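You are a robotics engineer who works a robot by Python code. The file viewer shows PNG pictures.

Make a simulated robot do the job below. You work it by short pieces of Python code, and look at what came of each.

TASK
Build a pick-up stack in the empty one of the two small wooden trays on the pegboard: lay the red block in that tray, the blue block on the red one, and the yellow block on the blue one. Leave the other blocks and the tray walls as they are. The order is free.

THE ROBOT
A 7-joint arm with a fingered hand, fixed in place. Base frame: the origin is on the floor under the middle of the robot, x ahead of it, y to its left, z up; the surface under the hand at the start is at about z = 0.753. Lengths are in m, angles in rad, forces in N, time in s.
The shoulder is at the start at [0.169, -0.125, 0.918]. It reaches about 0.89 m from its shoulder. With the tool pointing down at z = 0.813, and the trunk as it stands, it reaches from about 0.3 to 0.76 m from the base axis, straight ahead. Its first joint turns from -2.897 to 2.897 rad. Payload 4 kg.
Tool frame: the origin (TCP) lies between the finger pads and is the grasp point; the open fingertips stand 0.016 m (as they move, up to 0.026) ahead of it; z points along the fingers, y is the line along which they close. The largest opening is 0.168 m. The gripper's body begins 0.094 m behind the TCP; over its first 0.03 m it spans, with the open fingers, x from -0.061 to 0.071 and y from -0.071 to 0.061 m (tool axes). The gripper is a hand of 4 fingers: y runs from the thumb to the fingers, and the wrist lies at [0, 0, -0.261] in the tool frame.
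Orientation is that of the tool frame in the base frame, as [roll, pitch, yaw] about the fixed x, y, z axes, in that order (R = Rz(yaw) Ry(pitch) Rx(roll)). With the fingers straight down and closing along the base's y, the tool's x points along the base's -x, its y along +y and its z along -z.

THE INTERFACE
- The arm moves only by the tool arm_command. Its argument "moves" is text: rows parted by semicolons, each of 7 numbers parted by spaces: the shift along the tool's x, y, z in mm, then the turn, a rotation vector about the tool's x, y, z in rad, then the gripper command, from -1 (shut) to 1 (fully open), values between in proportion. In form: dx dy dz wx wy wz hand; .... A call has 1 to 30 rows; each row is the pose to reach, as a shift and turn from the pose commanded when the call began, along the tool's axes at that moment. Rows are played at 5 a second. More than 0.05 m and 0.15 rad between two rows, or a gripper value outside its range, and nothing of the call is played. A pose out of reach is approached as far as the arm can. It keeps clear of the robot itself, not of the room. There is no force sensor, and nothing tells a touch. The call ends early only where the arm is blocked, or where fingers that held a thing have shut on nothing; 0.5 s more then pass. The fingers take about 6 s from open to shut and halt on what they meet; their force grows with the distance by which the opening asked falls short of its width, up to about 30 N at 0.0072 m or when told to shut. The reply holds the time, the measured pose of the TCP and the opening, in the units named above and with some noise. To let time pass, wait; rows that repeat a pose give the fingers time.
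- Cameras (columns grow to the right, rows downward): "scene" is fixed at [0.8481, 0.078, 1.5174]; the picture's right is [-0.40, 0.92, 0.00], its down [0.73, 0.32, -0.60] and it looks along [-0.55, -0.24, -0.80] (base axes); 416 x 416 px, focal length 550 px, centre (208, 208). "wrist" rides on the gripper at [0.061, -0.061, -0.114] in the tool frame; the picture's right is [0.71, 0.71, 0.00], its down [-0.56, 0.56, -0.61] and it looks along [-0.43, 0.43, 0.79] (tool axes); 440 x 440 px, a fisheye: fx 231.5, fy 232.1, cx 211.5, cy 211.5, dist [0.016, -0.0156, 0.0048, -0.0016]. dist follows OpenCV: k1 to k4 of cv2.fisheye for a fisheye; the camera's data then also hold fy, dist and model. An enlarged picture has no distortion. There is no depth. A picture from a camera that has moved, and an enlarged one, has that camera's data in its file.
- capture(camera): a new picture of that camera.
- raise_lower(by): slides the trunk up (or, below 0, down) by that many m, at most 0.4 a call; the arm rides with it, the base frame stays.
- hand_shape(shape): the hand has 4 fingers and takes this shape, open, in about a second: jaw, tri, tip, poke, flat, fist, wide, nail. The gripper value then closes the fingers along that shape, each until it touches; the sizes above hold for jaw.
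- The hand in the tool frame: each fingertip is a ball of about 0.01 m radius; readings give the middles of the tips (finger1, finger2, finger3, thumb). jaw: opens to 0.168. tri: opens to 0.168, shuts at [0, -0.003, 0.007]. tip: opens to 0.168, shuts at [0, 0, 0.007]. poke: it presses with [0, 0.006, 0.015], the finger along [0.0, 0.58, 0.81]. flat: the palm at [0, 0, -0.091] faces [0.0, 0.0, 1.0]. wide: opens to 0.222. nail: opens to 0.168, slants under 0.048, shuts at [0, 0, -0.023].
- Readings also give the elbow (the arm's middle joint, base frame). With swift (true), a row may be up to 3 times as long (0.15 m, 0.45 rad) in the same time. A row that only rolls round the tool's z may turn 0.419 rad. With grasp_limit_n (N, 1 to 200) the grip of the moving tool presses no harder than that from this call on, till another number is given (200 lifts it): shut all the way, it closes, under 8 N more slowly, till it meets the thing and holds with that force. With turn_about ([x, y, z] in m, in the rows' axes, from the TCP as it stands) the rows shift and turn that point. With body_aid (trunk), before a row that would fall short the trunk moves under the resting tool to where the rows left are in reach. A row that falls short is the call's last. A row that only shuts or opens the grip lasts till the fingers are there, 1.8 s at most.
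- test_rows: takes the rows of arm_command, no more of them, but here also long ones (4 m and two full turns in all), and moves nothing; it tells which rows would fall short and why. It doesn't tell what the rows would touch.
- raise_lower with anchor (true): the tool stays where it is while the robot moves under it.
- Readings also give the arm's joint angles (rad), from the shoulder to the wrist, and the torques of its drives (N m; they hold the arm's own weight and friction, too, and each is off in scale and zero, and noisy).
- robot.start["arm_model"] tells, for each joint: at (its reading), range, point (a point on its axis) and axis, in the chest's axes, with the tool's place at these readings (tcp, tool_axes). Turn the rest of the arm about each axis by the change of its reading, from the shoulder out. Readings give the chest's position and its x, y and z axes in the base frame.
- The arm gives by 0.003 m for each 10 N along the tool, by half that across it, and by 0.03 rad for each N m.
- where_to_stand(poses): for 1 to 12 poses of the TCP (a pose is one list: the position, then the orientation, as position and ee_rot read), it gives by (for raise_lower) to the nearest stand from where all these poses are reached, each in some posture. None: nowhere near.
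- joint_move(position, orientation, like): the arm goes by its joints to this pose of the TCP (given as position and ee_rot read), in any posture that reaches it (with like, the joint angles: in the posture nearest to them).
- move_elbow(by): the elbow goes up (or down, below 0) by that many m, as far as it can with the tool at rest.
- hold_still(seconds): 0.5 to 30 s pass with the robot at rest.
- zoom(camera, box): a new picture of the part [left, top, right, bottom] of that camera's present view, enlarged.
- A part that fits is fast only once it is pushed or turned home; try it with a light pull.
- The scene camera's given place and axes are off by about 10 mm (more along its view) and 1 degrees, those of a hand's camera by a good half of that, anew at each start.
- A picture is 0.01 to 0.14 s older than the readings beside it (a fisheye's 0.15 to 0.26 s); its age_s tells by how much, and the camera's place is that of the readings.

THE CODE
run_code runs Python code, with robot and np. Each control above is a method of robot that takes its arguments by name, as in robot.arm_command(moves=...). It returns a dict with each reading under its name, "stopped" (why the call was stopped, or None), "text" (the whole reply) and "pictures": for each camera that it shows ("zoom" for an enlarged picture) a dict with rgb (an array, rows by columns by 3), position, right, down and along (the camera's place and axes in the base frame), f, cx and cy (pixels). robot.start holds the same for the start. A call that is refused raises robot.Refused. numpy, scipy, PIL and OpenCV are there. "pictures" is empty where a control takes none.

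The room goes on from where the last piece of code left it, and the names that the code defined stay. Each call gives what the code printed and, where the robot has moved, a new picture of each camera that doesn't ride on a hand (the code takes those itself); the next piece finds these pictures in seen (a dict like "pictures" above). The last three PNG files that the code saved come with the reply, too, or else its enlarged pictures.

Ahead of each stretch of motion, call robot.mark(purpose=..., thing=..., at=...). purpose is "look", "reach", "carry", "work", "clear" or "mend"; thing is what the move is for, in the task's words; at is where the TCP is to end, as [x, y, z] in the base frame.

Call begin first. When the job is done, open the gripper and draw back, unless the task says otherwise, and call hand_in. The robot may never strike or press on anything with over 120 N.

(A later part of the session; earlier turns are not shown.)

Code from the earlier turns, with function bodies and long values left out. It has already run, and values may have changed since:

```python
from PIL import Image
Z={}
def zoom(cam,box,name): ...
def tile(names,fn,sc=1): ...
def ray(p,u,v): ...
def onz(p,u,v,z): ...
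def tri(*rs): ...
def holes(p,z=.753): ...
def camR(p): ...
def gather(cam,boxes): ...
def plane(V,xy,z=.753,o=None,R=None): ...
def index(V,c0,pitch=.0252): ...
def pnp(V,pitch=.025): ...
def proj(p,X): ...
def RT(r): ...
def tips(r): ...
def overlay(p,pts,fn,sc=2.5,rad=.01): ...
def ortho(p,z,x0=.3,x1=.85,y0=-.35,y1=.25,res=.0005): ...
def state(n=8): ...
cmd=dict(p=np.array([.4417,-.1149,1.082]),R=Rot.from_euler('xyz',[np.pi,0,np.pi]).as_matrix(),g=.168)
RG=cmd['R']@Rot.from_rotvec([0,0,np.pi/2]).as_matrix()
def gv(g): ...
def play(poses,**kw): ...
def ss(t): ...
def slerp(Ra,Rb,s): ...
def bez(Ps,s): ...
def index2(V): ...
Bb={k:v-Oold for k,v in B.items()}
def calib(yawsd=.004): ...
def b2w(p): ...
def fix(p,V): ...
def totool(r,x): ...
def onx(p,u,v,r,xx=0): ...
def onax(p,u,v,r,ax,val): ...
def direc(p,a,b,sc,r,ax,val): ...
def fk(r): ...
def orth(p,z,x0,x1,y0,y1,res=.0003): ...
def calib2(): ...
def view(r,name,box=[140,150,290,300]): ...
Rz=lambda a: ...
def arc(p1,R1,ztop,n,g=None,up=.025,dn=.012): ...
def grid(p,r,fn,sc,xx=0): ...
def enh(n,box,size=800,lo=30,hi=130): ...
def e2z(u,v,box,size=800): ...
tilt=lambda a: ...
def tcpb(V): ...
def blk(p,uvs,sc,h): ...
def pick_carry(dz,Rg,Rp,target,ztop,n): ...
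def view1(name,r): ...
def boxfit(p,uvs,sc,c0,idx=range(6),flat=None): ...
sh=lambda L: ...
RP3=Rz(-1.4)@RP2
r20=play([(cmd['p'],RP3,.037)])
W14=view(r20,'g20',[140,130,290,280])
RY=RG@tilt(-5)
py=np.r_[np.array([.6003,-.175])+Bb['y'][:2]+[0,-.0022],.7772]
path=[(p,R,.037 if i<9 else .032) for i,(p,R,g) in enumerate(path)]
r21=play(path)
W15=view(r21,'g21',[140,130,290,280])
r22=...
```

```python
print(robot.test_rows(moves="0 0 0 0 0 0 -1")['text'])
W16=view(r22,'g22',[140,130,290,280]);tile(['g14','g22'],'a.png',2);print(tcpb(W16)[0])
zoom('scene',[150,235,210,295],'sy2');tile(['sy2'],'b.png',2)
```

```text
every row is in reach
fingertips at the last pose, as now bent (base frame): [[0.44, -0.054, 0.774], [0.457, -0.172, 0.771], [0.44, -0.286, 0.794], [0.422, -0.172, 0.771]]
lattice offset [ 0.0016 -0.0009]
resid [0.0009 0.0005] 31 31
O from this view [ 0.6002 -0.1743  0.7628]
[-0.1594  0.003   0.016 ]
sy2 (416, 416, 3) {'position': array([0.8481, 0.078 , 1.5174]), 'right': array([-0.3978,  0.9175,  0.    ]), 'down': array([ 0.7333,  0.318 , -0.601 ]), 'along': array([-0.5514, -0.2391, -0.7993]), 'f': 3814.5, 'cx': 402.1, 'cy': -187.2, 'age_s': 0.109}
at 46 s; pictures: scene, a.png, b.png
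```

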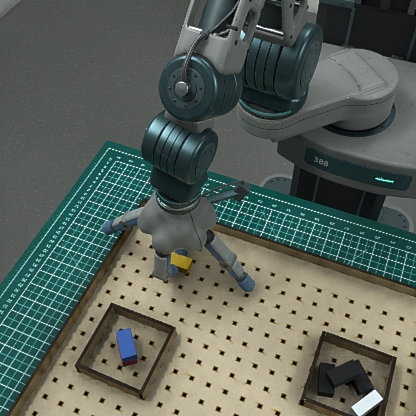

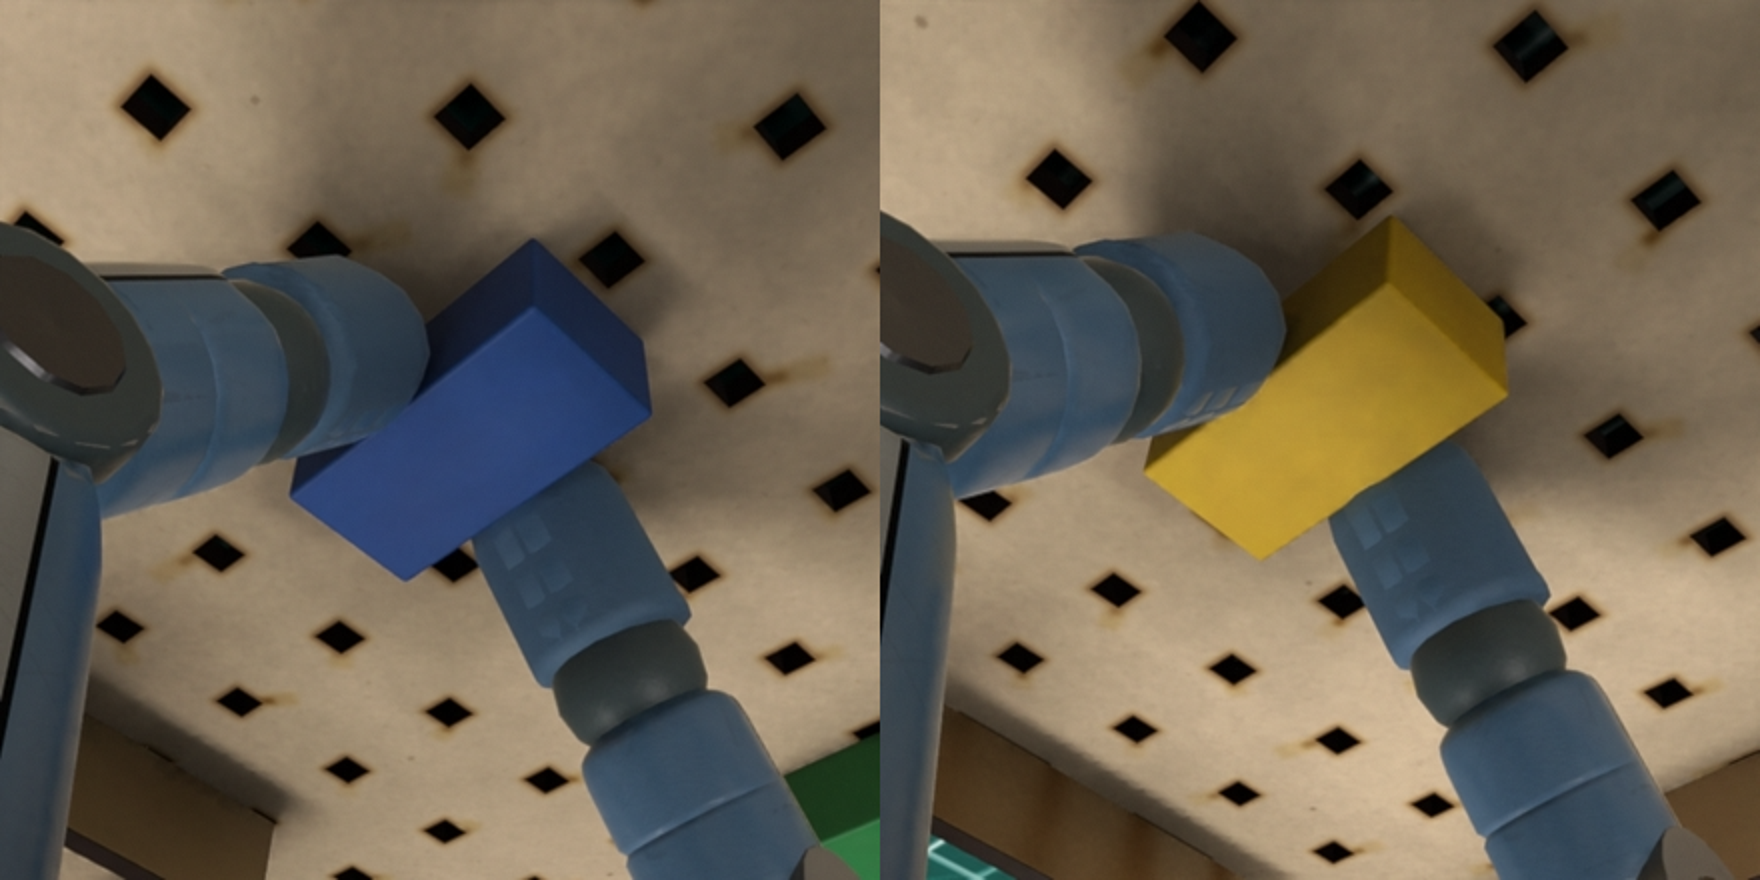

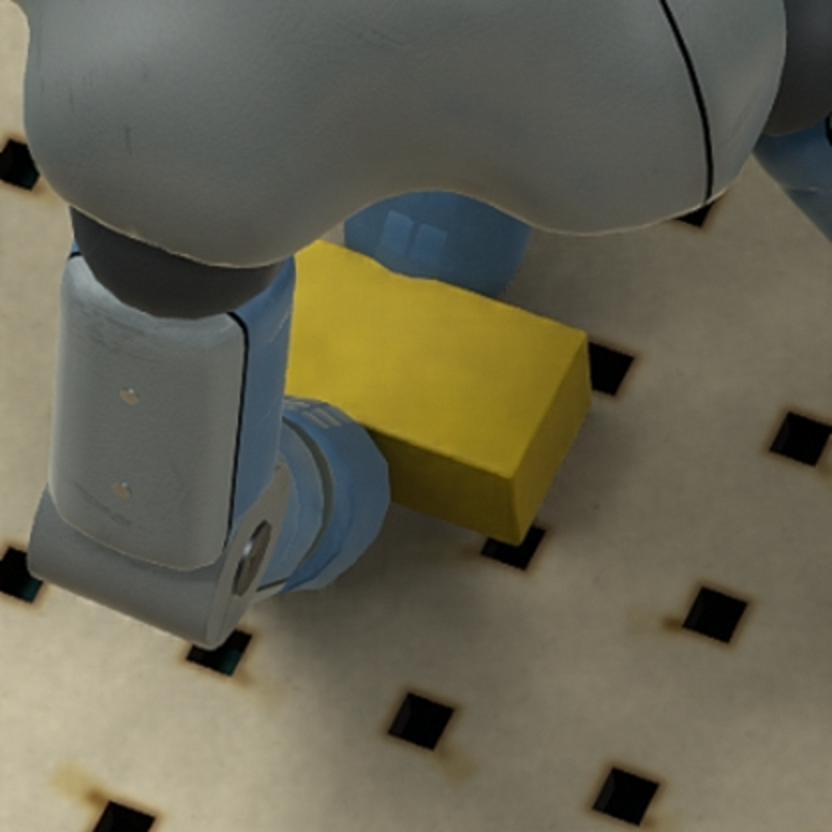

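```python
robot.mark(purpose='carry',thing='yellow block',at=[.598,-.177,.807])
p0=cmd['p'].copy()
r23=play([(p0+[0,0,z],RY,0) for z in(.0015,.003,.004,.005)])
if r23['stopped']: cmd.update(p=np.array(r23['position']),R=RT(r23))
zoom('wrist',[140,130,290,280],'g23');tile(['g22','g23'],'a.png',2)
zoom('scene',[150,235,210,295],'sy3');tile(['sy2','sy3'],'b.png',2)
```

```text
stopped: None | cmd [ 0.4402 -0.1721  0.7822]
clock: 46.9
position: [0.4395, -0.1714, 0.7822]
ee_rot: [-3.14, 0.091, 1.569]
finger_gap: 0.014
shape: tip
fingertips: [[0.106, 0.0002, 0.0002], [0.0004, 0.0175, 0.0069], [-0.1083, -0.0001, -0.0011], [-0.0006, -0.0171, 0.0062]]
joint angles: [0.757, -0.663, 0.119, 2.403, 0.112, 0.609, -0.155]
joint torques: [-0.01, 0.35, -8.3, -4.77, 0.33, 0.14, -0.05]
elbow: [0.2465, -0.121, 1.2557]
joints allow a turn about the tool's z of: [3.491, -2.967]
trunk travel left (down, up): [-0.482, 0.108]
chest position: [0.0008, 0.0002, 0.9985]
chest axes: [[1.0, 0.0, 0.0001], [0.0, 1.0, 0.0], [-0.0001, 0.0, 1.0]]
g23 (440, 440, 3) {'position': array([ 0.379 , -0.099 ,  0.8914]), 'right': array([ 0.7106,  0.7007, -0.0643]), 'down': array([ 0.5559, -0.503 ,  0.6618]), 'along': array([ 0.4313, -0.506 , -0.7469]), 'f': 628.8, 'cx': 208.7, 'cy': 240.1, 'age_s': 0.223}
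sy3 (416, 416, 3) {'position': array([0.8481, 0.078 , 1.5174]), 'right': array([-0.3978,  0.9175,  0.    ]), 'down': array([ 0.7333,  0.318 , -0.601 ]), 'along': array([-0.5514, -0.2391, -0.7993]), 'f': 3814.5, 'cx': 402.1, 'cy': -187.2, 'age_s': 0.095}
at 47 s; pictures: scene, a.png, b.png
```

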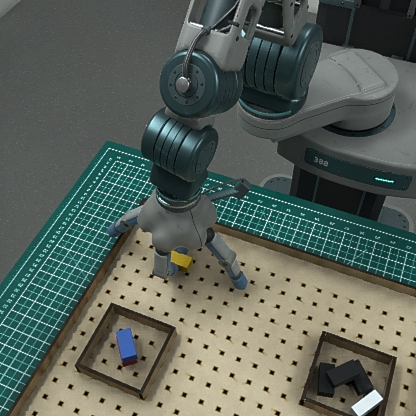

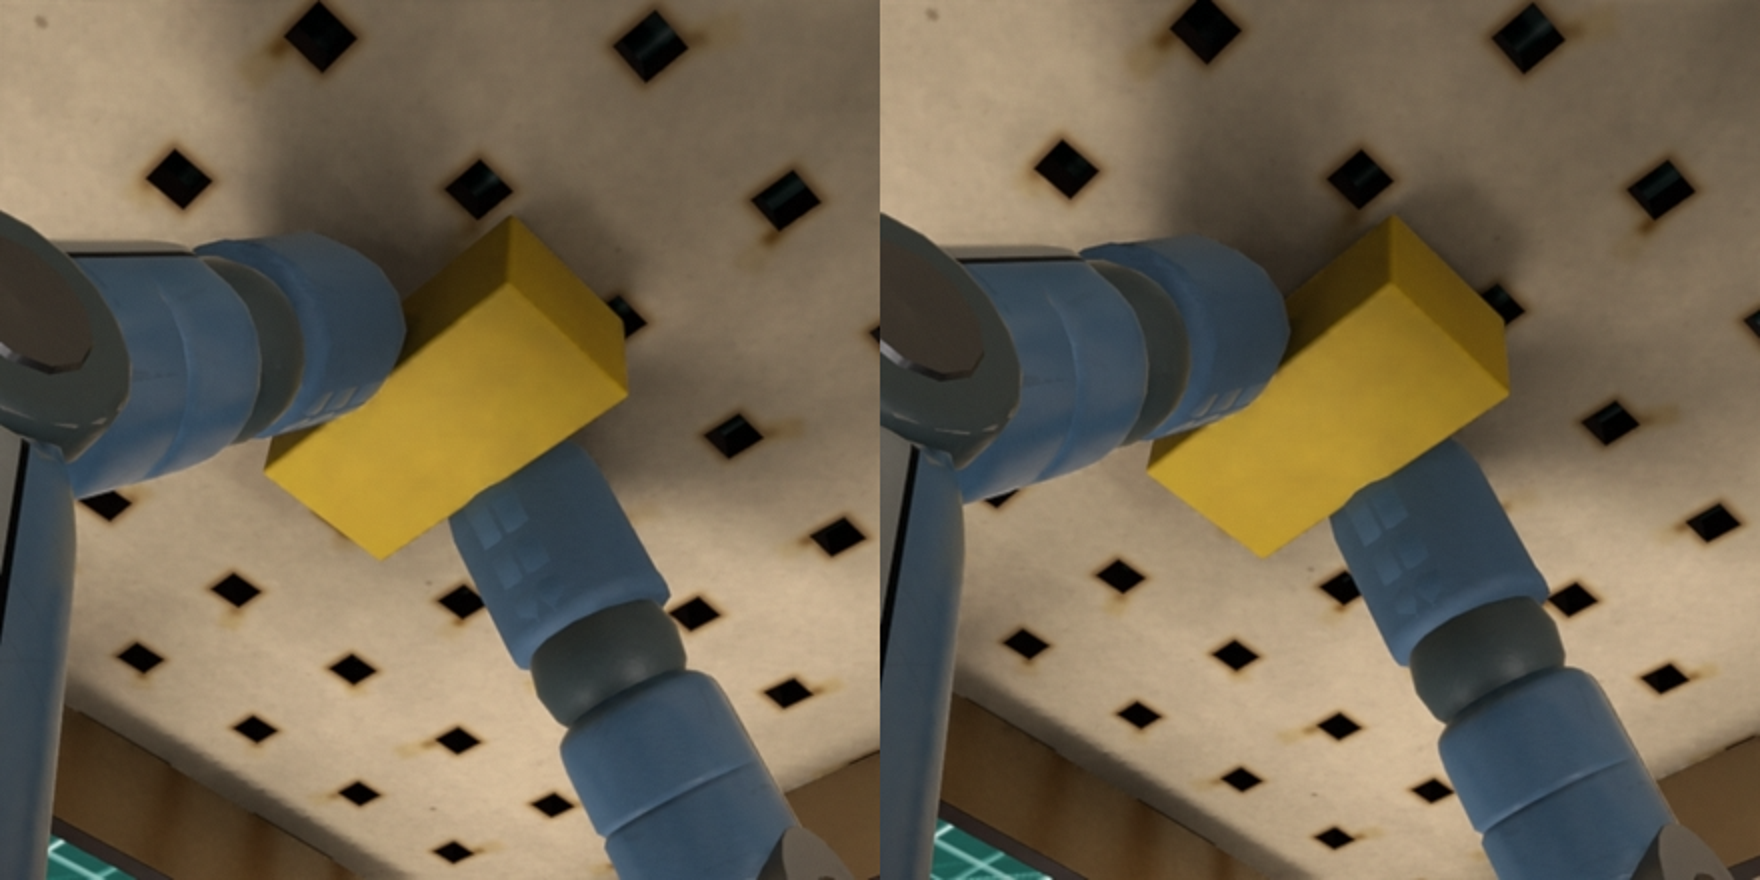

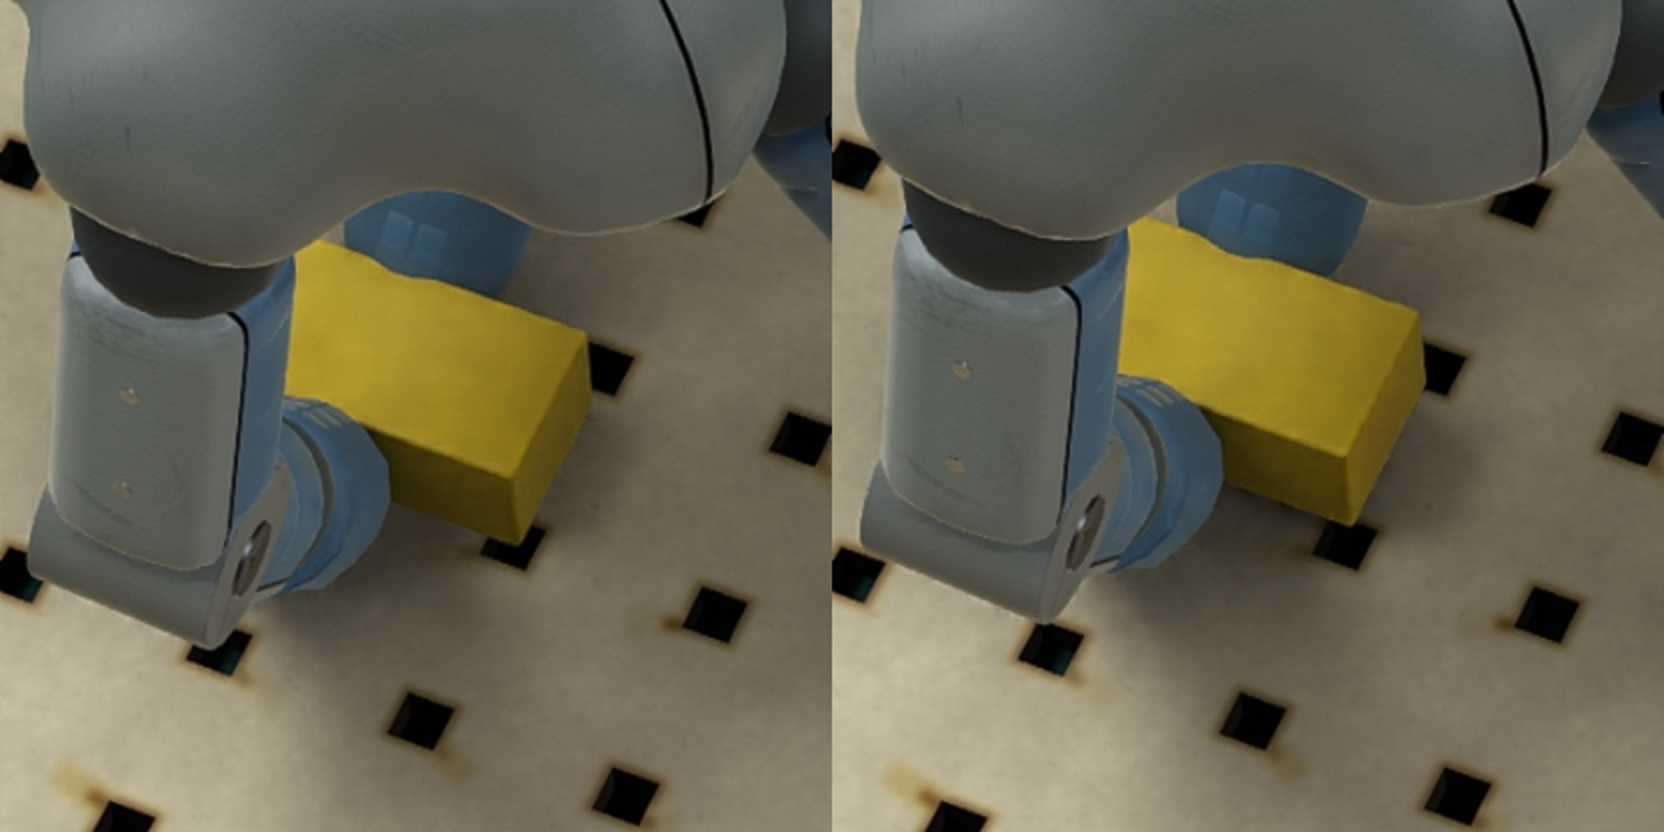

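```python
p0=cmd['p'].copy()
r24=play([(p0+[0,0,z],RY,0) for z in(.001,.003,.006,.009)],grasp_limit_n=2.5)
if r24['stopped']: cmd.update(p=np.array(r24['position']),R=RT(r24))
zoom('wrist',[140,130,290,280],'g24');tile(['g23','g24'],'a.png',2)
```

```text
stopped: None | cmd [ 0.4402 -0.1721  0.7912]
clock: 48.1
position: [0.4411, -0.1716, 0.7905]
ee_rot: [3.141, 0.091, 1.569]
finger_gap: 0.0146
shape: tip
fingertips: [[0.1131, -0.0003, -0.0037], [0.0, 0.0185, 0.0069], [-0.1123, -0.0002, -0.0025], [-0.0006, -0.0171, 0.0062]]
joint angles: [0.757, -0.663, 0.093, 2.396, 0.113, 0.642, -0.159]
joint torques: [-0.12, 0.47, -7.85, -4.86, 0.29, 0.07, 0.0]
elbow: [0.2421, -0.1209, 1.2552]
joints allow a turn about the tool's z of: [3.491, -2.967]
trunk travel left (down, up): [-0.482, 0.108]
chest position: [0.0009, 0.0002, 0.9985]
chest axes: [[1.0, 0.0, 0.0], [0.0, 1.0, 0.0], [0.0, 0.0, 1.0]]
g24 (440, 440, 3) {'position': array([ 0.3806, -0.0995,  0.8975]), 'right': array([ 0.71  ,  0.7013, -0.0633]), 'down': array([ 0.5558, -0.5029,  0.662 ]), 'along': array([ 0.4324, -0.5053, -0.7468]), 'f': 628.8, 'cx': 208.7, 'cy': 240.1, 'age_s': 0.226}
at 48 s; pictures: scene, a.png
```

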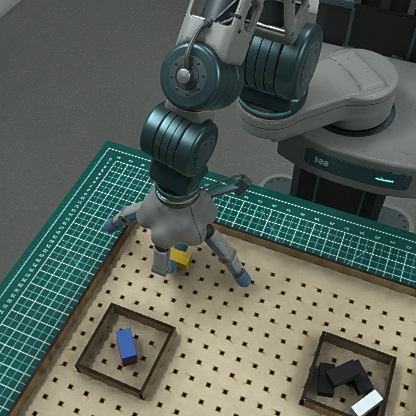

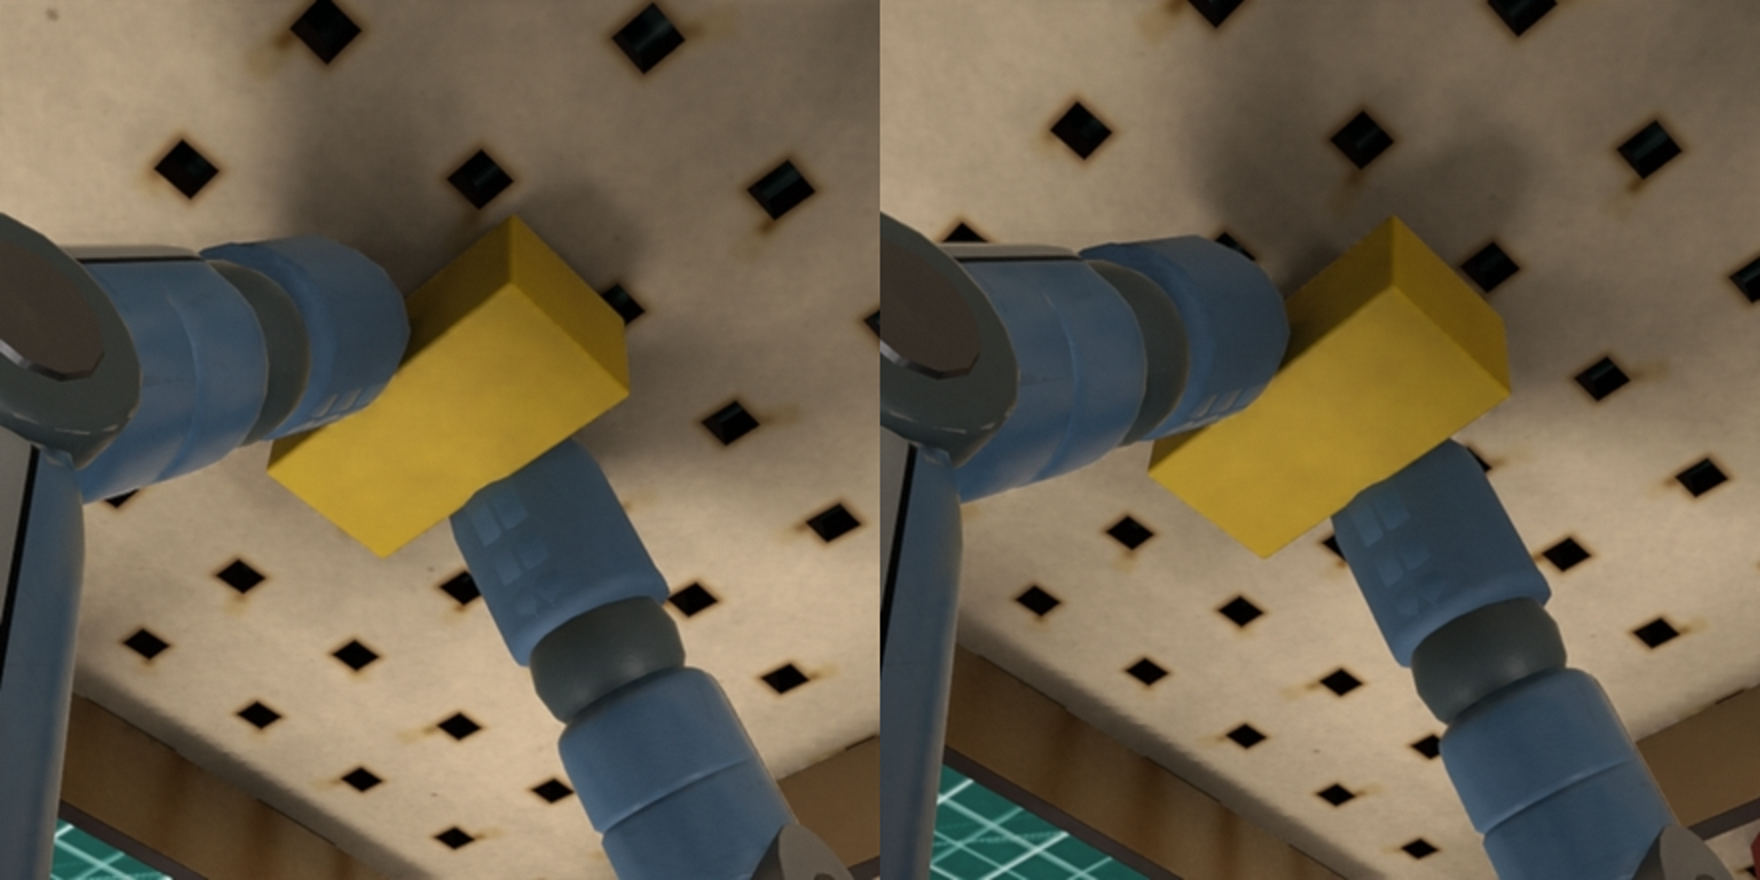

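```python
RP4=Rz(-49.7)@RY
ty=np.r_[np.array([.6008,-.1757])+[-.0007,-.0004]-(Rz(-49.7)@[-.0003,.002,0])[:2],.819]
robot.mark(purpose='carry',thing='yellow block',at=[ty[0],ty[1],.807])
path=arc(ty,RP4,.842,17,up=.014,dn=.008)
r25=play(path)
if r25['stopped']: cmd.update(p=np.array(r25['position']),R=RT(r25))
W17=view(r25,'g25',[140,110,290,260]);tile(['g24','g25'],'a.png',2);print(tcpb(W17)[0])
```

```text
stopped: None | cmd [ 0.5988 -0.1776  0.819 ]
clock: 51.8
position: [0.5985, -0.1772, 0.8192]
ee_rot: [3.14, 0.089, 0.706]
finger_gap: 0.0146
shape: tip
fingertips: [[0.113, -0.0007, -0.004], [0.0, 0.0185, 0.0069], [-0.1134, -0.0001, -0.0031], [-0.0006, -0.0171, 0.0062]]
joint angles: [0.492, -0.314, 0.517, 1.648, 0.133, 1.026, 0.576]
joint torques: [0.53, 0.15, -14.77, -5.59, 0.08, 0.09, -0.03]
elbow: [0.3626, -0.1076, 1.2098]
joints allow a turn about the tool's z of: [2.618, -3.665]
trunk travel left (down, up): [-0.482, 0.108]
chest position: [0.001, 0.0002, 0.9985]
chest axes: [[1.0, 0.0, -0.0001], [0.0, 1.0, 0.0], [0.0001, 0.0, 1.0]]
lattice offset [ 0.0012 -0.004 ]
resid [0.0006 0.0012] 66 66
O from this view [ 0.5993 -0.1761  0.7594]
[-0.0011 -0.0016  0.0588]
at 52 s; pictures: scene, a.png
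```

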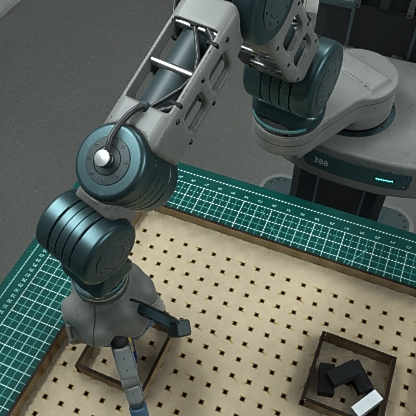

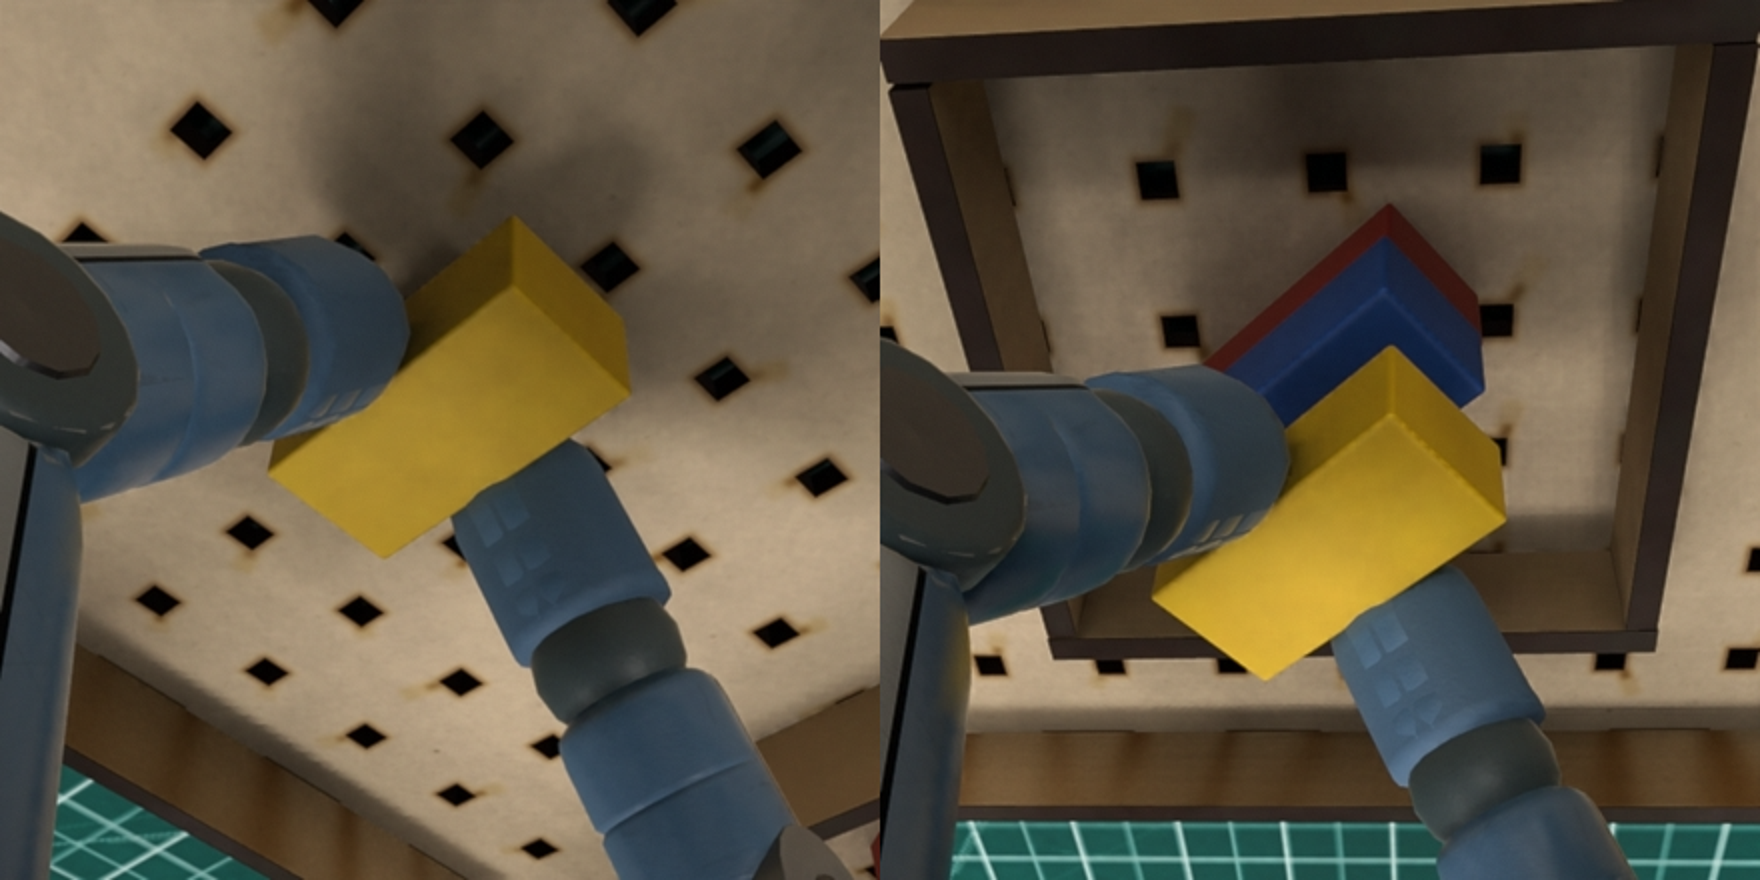

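```python
g=fix(Z['g25'],W17)
yu=sh([(1394,415),(1506,520),(1267,681),(1152,598),(1393,345),(1500,447)])
xy_=boxfit(g,yu,2,[0,0,.05]);xy_=boxfit(g,yu,2,[0,0,.05],flat=.0588-.016+.0075)
d=np.array([-.0007,-.0003])-xy_[:2];da=-49.7-np.degrees(xy_[5]);print(d,da)
assert np.linalg.norm(d)<.004 and abs(da)<3
p0=cmd['p'].copy();p1=np.r_[p0[:2]+.8*d,.8072];RP5=Rz(da)@RP4;n=5
robot.mark(purpose='carry',thing='yellow block',at=p1.tolist())
r26=play([(np.r_[p0[:2]+(p1-p0)[:2]*ss(i/3),p0[2]+(p1[2]-p0[2])*ss(i/n)],slerp(RP4,RP5,ss(i/3)),0) for i in range(1,n+1)])
W18=view(r26,'g26',[140,110,290,260]);tile(['g25','g26'],'a.png',2);print(tcpb(W18)[0])
```

```text
centre [ 0.0005 -0.0014  0.0488] rpy [  0.1   1.  -49.4] rms 0.4
centre [ 0.0005 -0.0008  0.0497] rpy [  0.2   0.4 -49.2] rms 0.68
[-0.0012  0.0005] -0.4790336297992255
stopped: None | cmd [ 0.5978 -0.1772  0.8072]
clock: 53.0
position: [0.5988, -0.1771, 0.8091]
ee_rot: [3.137, 0.084, 0.698]
finger_gap: 0.0147
shape: tip
fingertips: [[0.113, -0.0007, -0.004], [0.0, 0.0185, 0.0069], [-0.1134, -0.0001, -0.0031], [-0.0006, -0.0171, 0.0062]]
joint angles: [0.49, -0.312, 0.532, 1.662, 0.126, 0.997, 0.592]
joint torques: [-0.21, 0.46, -13.72, -5.11, 0.05, 0.1, -0.01]
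elbow: [0.3716, -0.1075, 1.2067]
joints allow a turn about the tool's z of: [2.618, -3.665]
trunk travel left (down, up): [-0.482, 0.108]
chest position: [0.0008, 0.0002, 0.9986]
chest axes: [[1.0, 0.0, 0.0001], [0.0, 1.0, 0.0], [-0.0001, 0.0, 1.0]]
lattice offset [ 0.0024 -0.0044]
resid [0.0006 0.0009] 59 59
O from this view [ 0.5998 -0.1753  0.7597]
[-0.0019 -0.0013  0.0487]
at 53 s; pictures: scene, a.png
```

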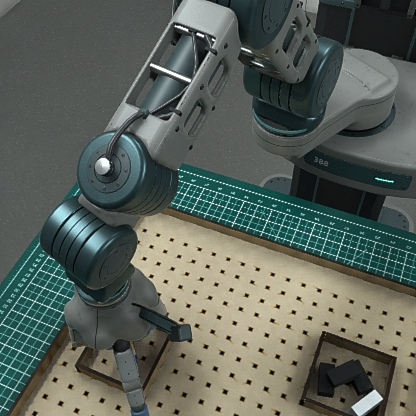

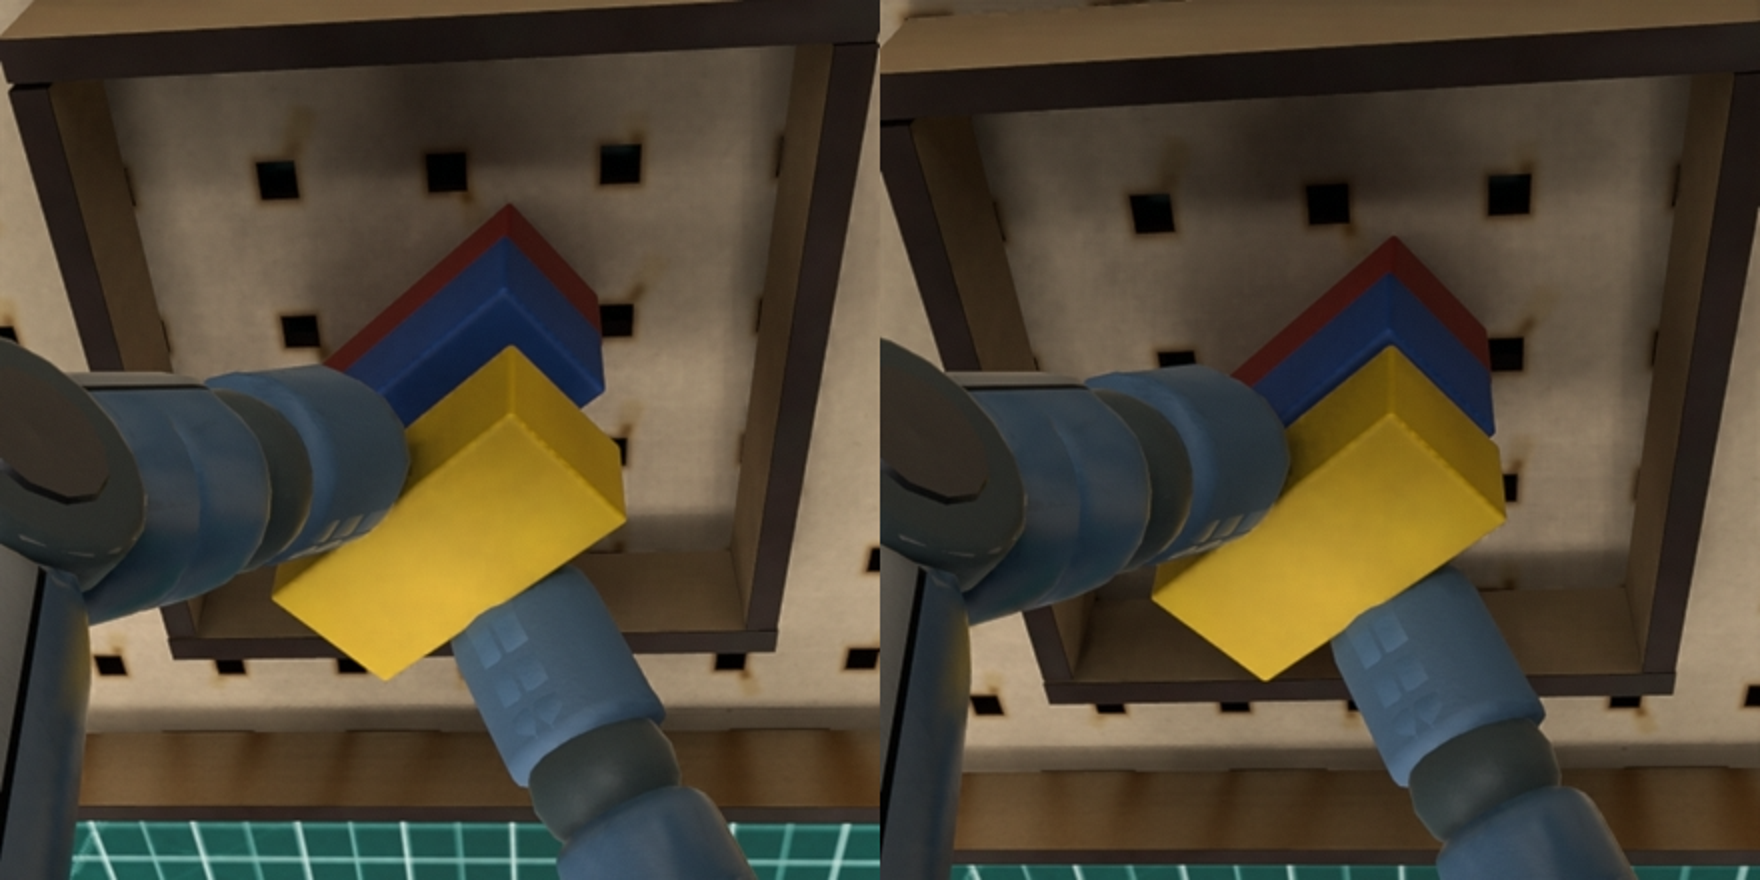

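```python
robot.mark(purpose='clear',thing='yellow block',at=cmd['p'].tolist())
r27=play([(cmd['p'],RP5,.038)])
W19=view(r27,'g27',[140,110,290,260]);tile(['g26','g27'],'a.png',2);print(tcpb(W19)[0])
```

```text
stopped: None | cmd [ 0.5978 -0.1772  0.8072]
clock: 54.1
position: [0.5991, -0.1767, 0.8088]
ee_rot: [3.138, 0.084, 0.698]
finger_gap: 0.0365
shape: tip
fingertips: [[0.1219, -0.0009, -0.0111], [0.0003, 0.0289, 0.0071], [-0.1229, 0.0002, -0.0107], [0.0003, -0.0276, 0.0065]]
joint angles: [0.49, -0.312, 0.534, 1.663, 0.124, 0.995, 0.592]
joint torques: [0.09, 0.35, -14.61, -5.91, 0.18, 0.16, -0.04]
elbow: [0.3716, -0.1075, 1.2067]
joints allow a turn about the tool's z of: [2.618, -3.665]
trunk travel left (down, up): [-0.482, 0.108]
chest position: [0.0009, 0.0002, 0.9985]
chest axes: [[1.0, 0.0, 0.0], [0.0, 1.0, 0.0], [0.0, 0.0, 1.0]]
lattice offset [ 0.002  -0.0036]
resid [0.0007 0.0009] 58 58
O from this view [ 0.5998 -0.1747  0.7614]
[-0.0021 -0.0012  0.046 ]
at 54 s; pictures: scene, a.png
```

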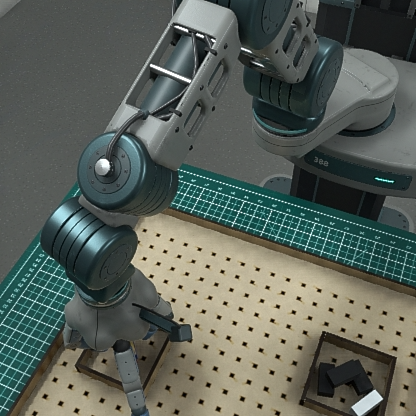

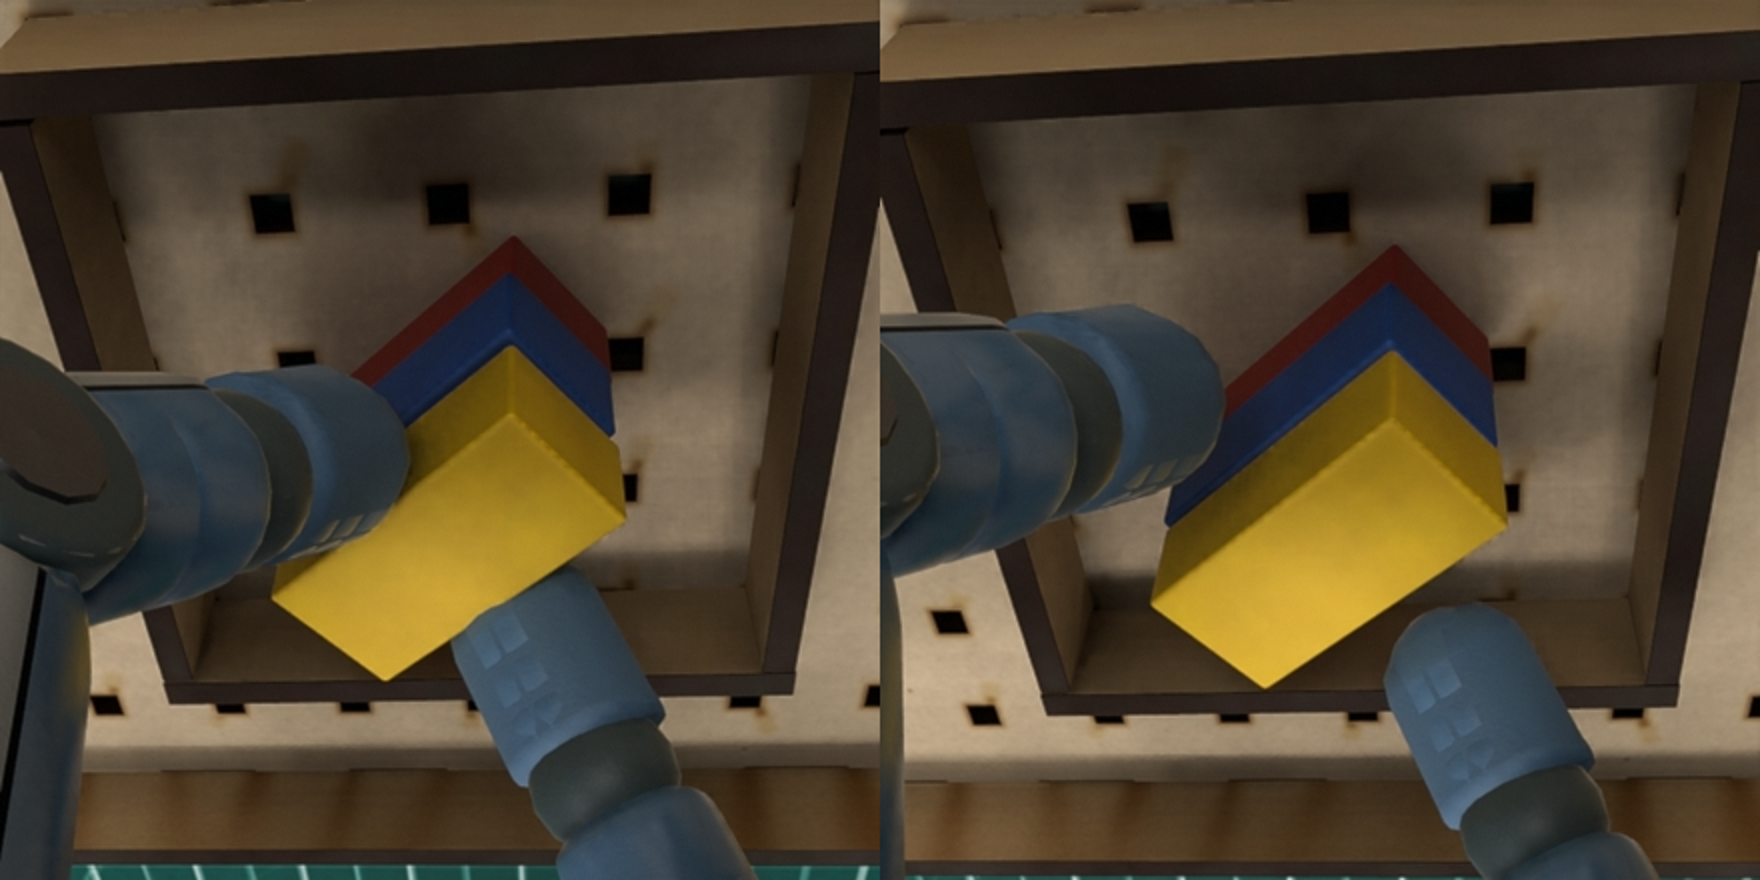

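```python
p0=cmd['p'].copy();p1=np.array([.52,-.16,.97]);n=13
robot.mark(purpose='clear',thing='yellow block',at=p1.tolist())
r28=play([(bez([p0,p0+[0,0,.07],p0+[0,0,.12],p1],ss(i/n)),RP5,.038+.005*i) for i in range(1,n+1)])
zoom('scene',[66,291,186,411],'st3');tile(['st','st3'],'a.png',2)
zoom('scene',[296,306,406,416],'so3');tile(['so','so3'],'b.png',1.5)
Image.fromarray(robot.capture(camera='wrist')['pictures']['wrist']['rgb']).resize((1100,1100),Image.BICUBIC).save('c.png')
```

```text
stopped: None | cmd [ 0.52 -0.16  0.97]
clock: 57.1
position: [0.52, -0.1601, 0.9714]
ee_rot: [3.137, 0.084, 0.7]
finger_gap: 0.1027
shape: tip
fingertips: [[0.1235, 0.0005, -0.0121], [-0.0001, 0.0607, 0.0065], [-0.1237, -0.0003, -0.0125], [0.0007, -0.0602, 0.0075]]
joint angles: [0.524, -0.422, 0.072, 1.719, 0.37, 1.395, 0.407]
joint torques: [0.35, 0.28, -9.47, -6.73, 0.24, 0.23, -0.07]
elbow: [0.2576, -0.0894, 1.2549]
joints allow a turn about the tool's z of: [3.84, -3.491]
trunk travel left (down, up): [-0.482, 0.108]
chest position: [0.0009, 0.0002, 0.9985]
chest axes: [[1.0, 0.0, 0.0], [0.0, 1.0, 0.0], [0.0, 0.0, 1.0]]
st3 (416, 416, 3) {'position': array([0.8481, 0.078 , 1.5174]), 'right': array([-0.3978,  0.9175,  0.    ]), 'down': array([ 0.7333,  0.318 , -0.601 ]), 'along': array([-0.5514, -0.2391, -0.7993]), 'f': 1907.3, 'cx': 492.3, 'cy': -287.7, 'age_s': 0.121}
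so3 (416, 416, 3) {'position': array([0.8481, 0.078 , 1.5174]), 'right': array([-0.3978,  0.9175,  0.    ]), 'down': array([ 0.7333,  0.318 , -0.601 ]), 'along': array([-0.5514, -0.2391, -0.7993]), 'f': 2080.7, 'cx': -332.8, 'cy': -370.6, 'age_s': 0.121}
at 57 s; pictures: scene, a.png, b.png, c.png
```

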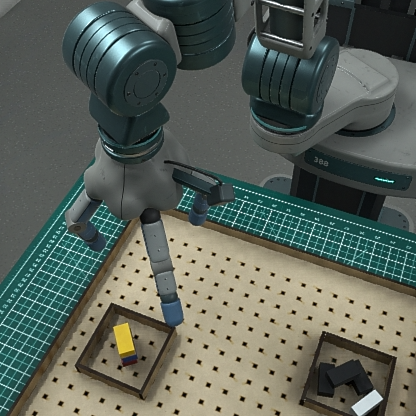

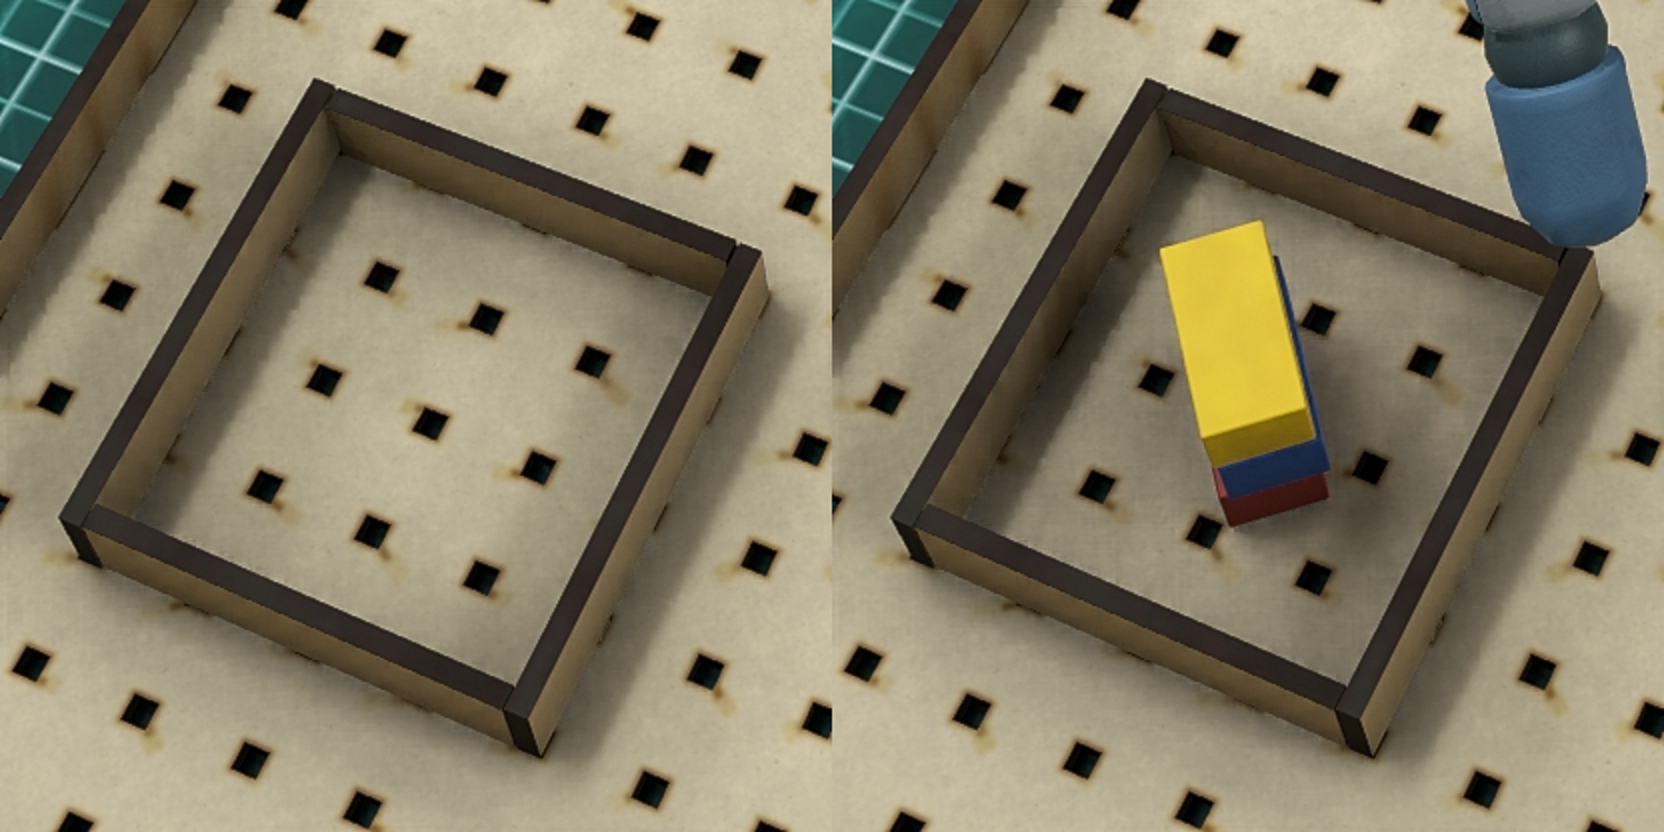

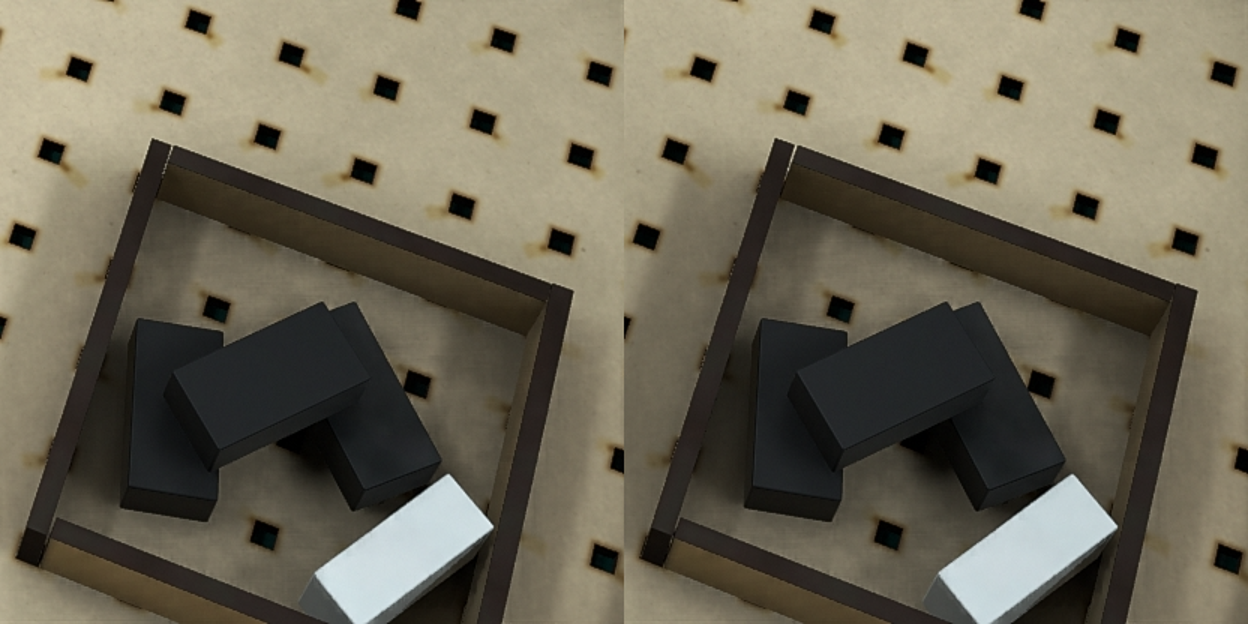

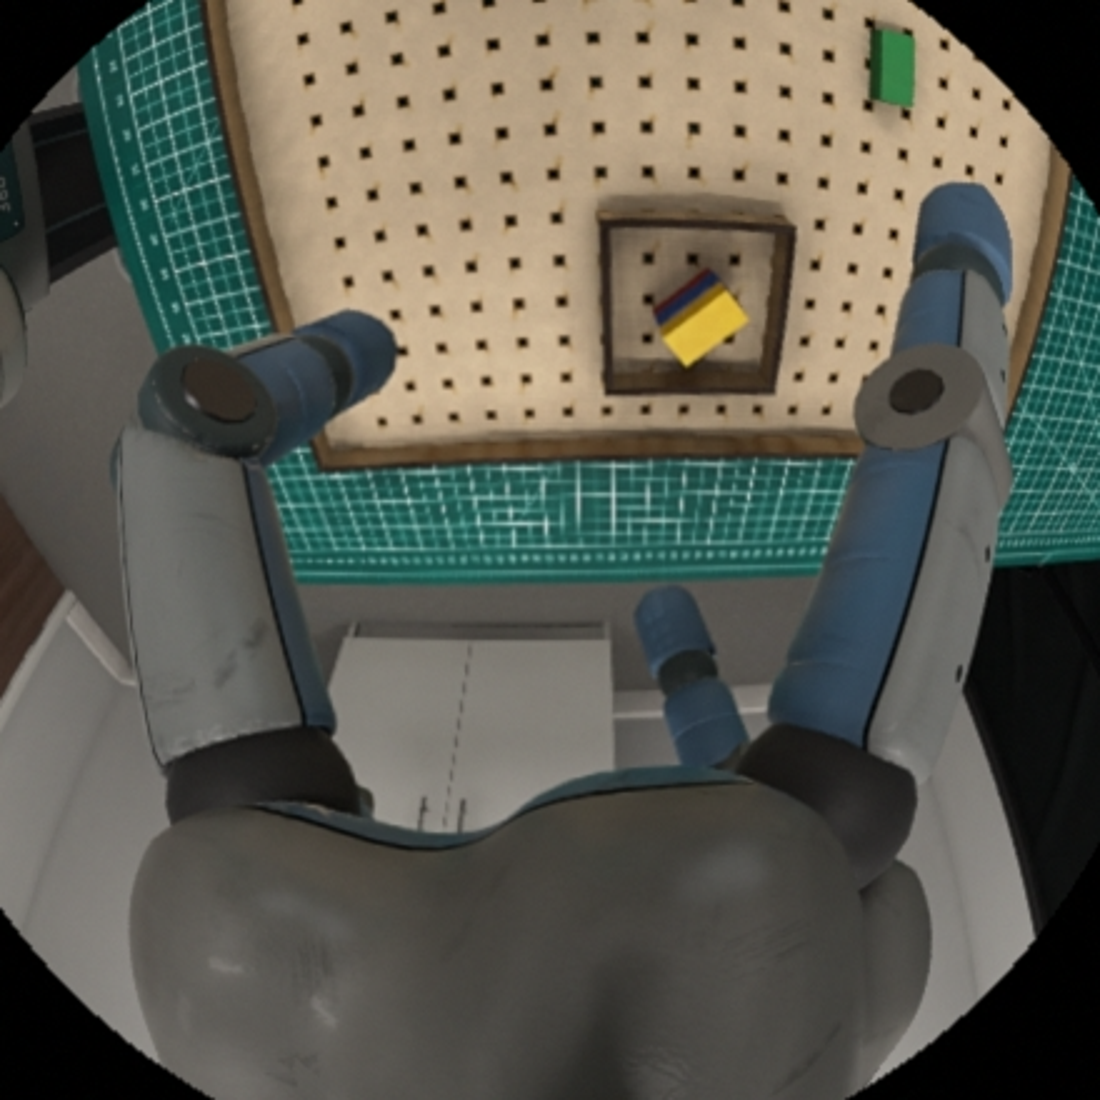

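Request:
hand_in()

```text
Handed in.
```

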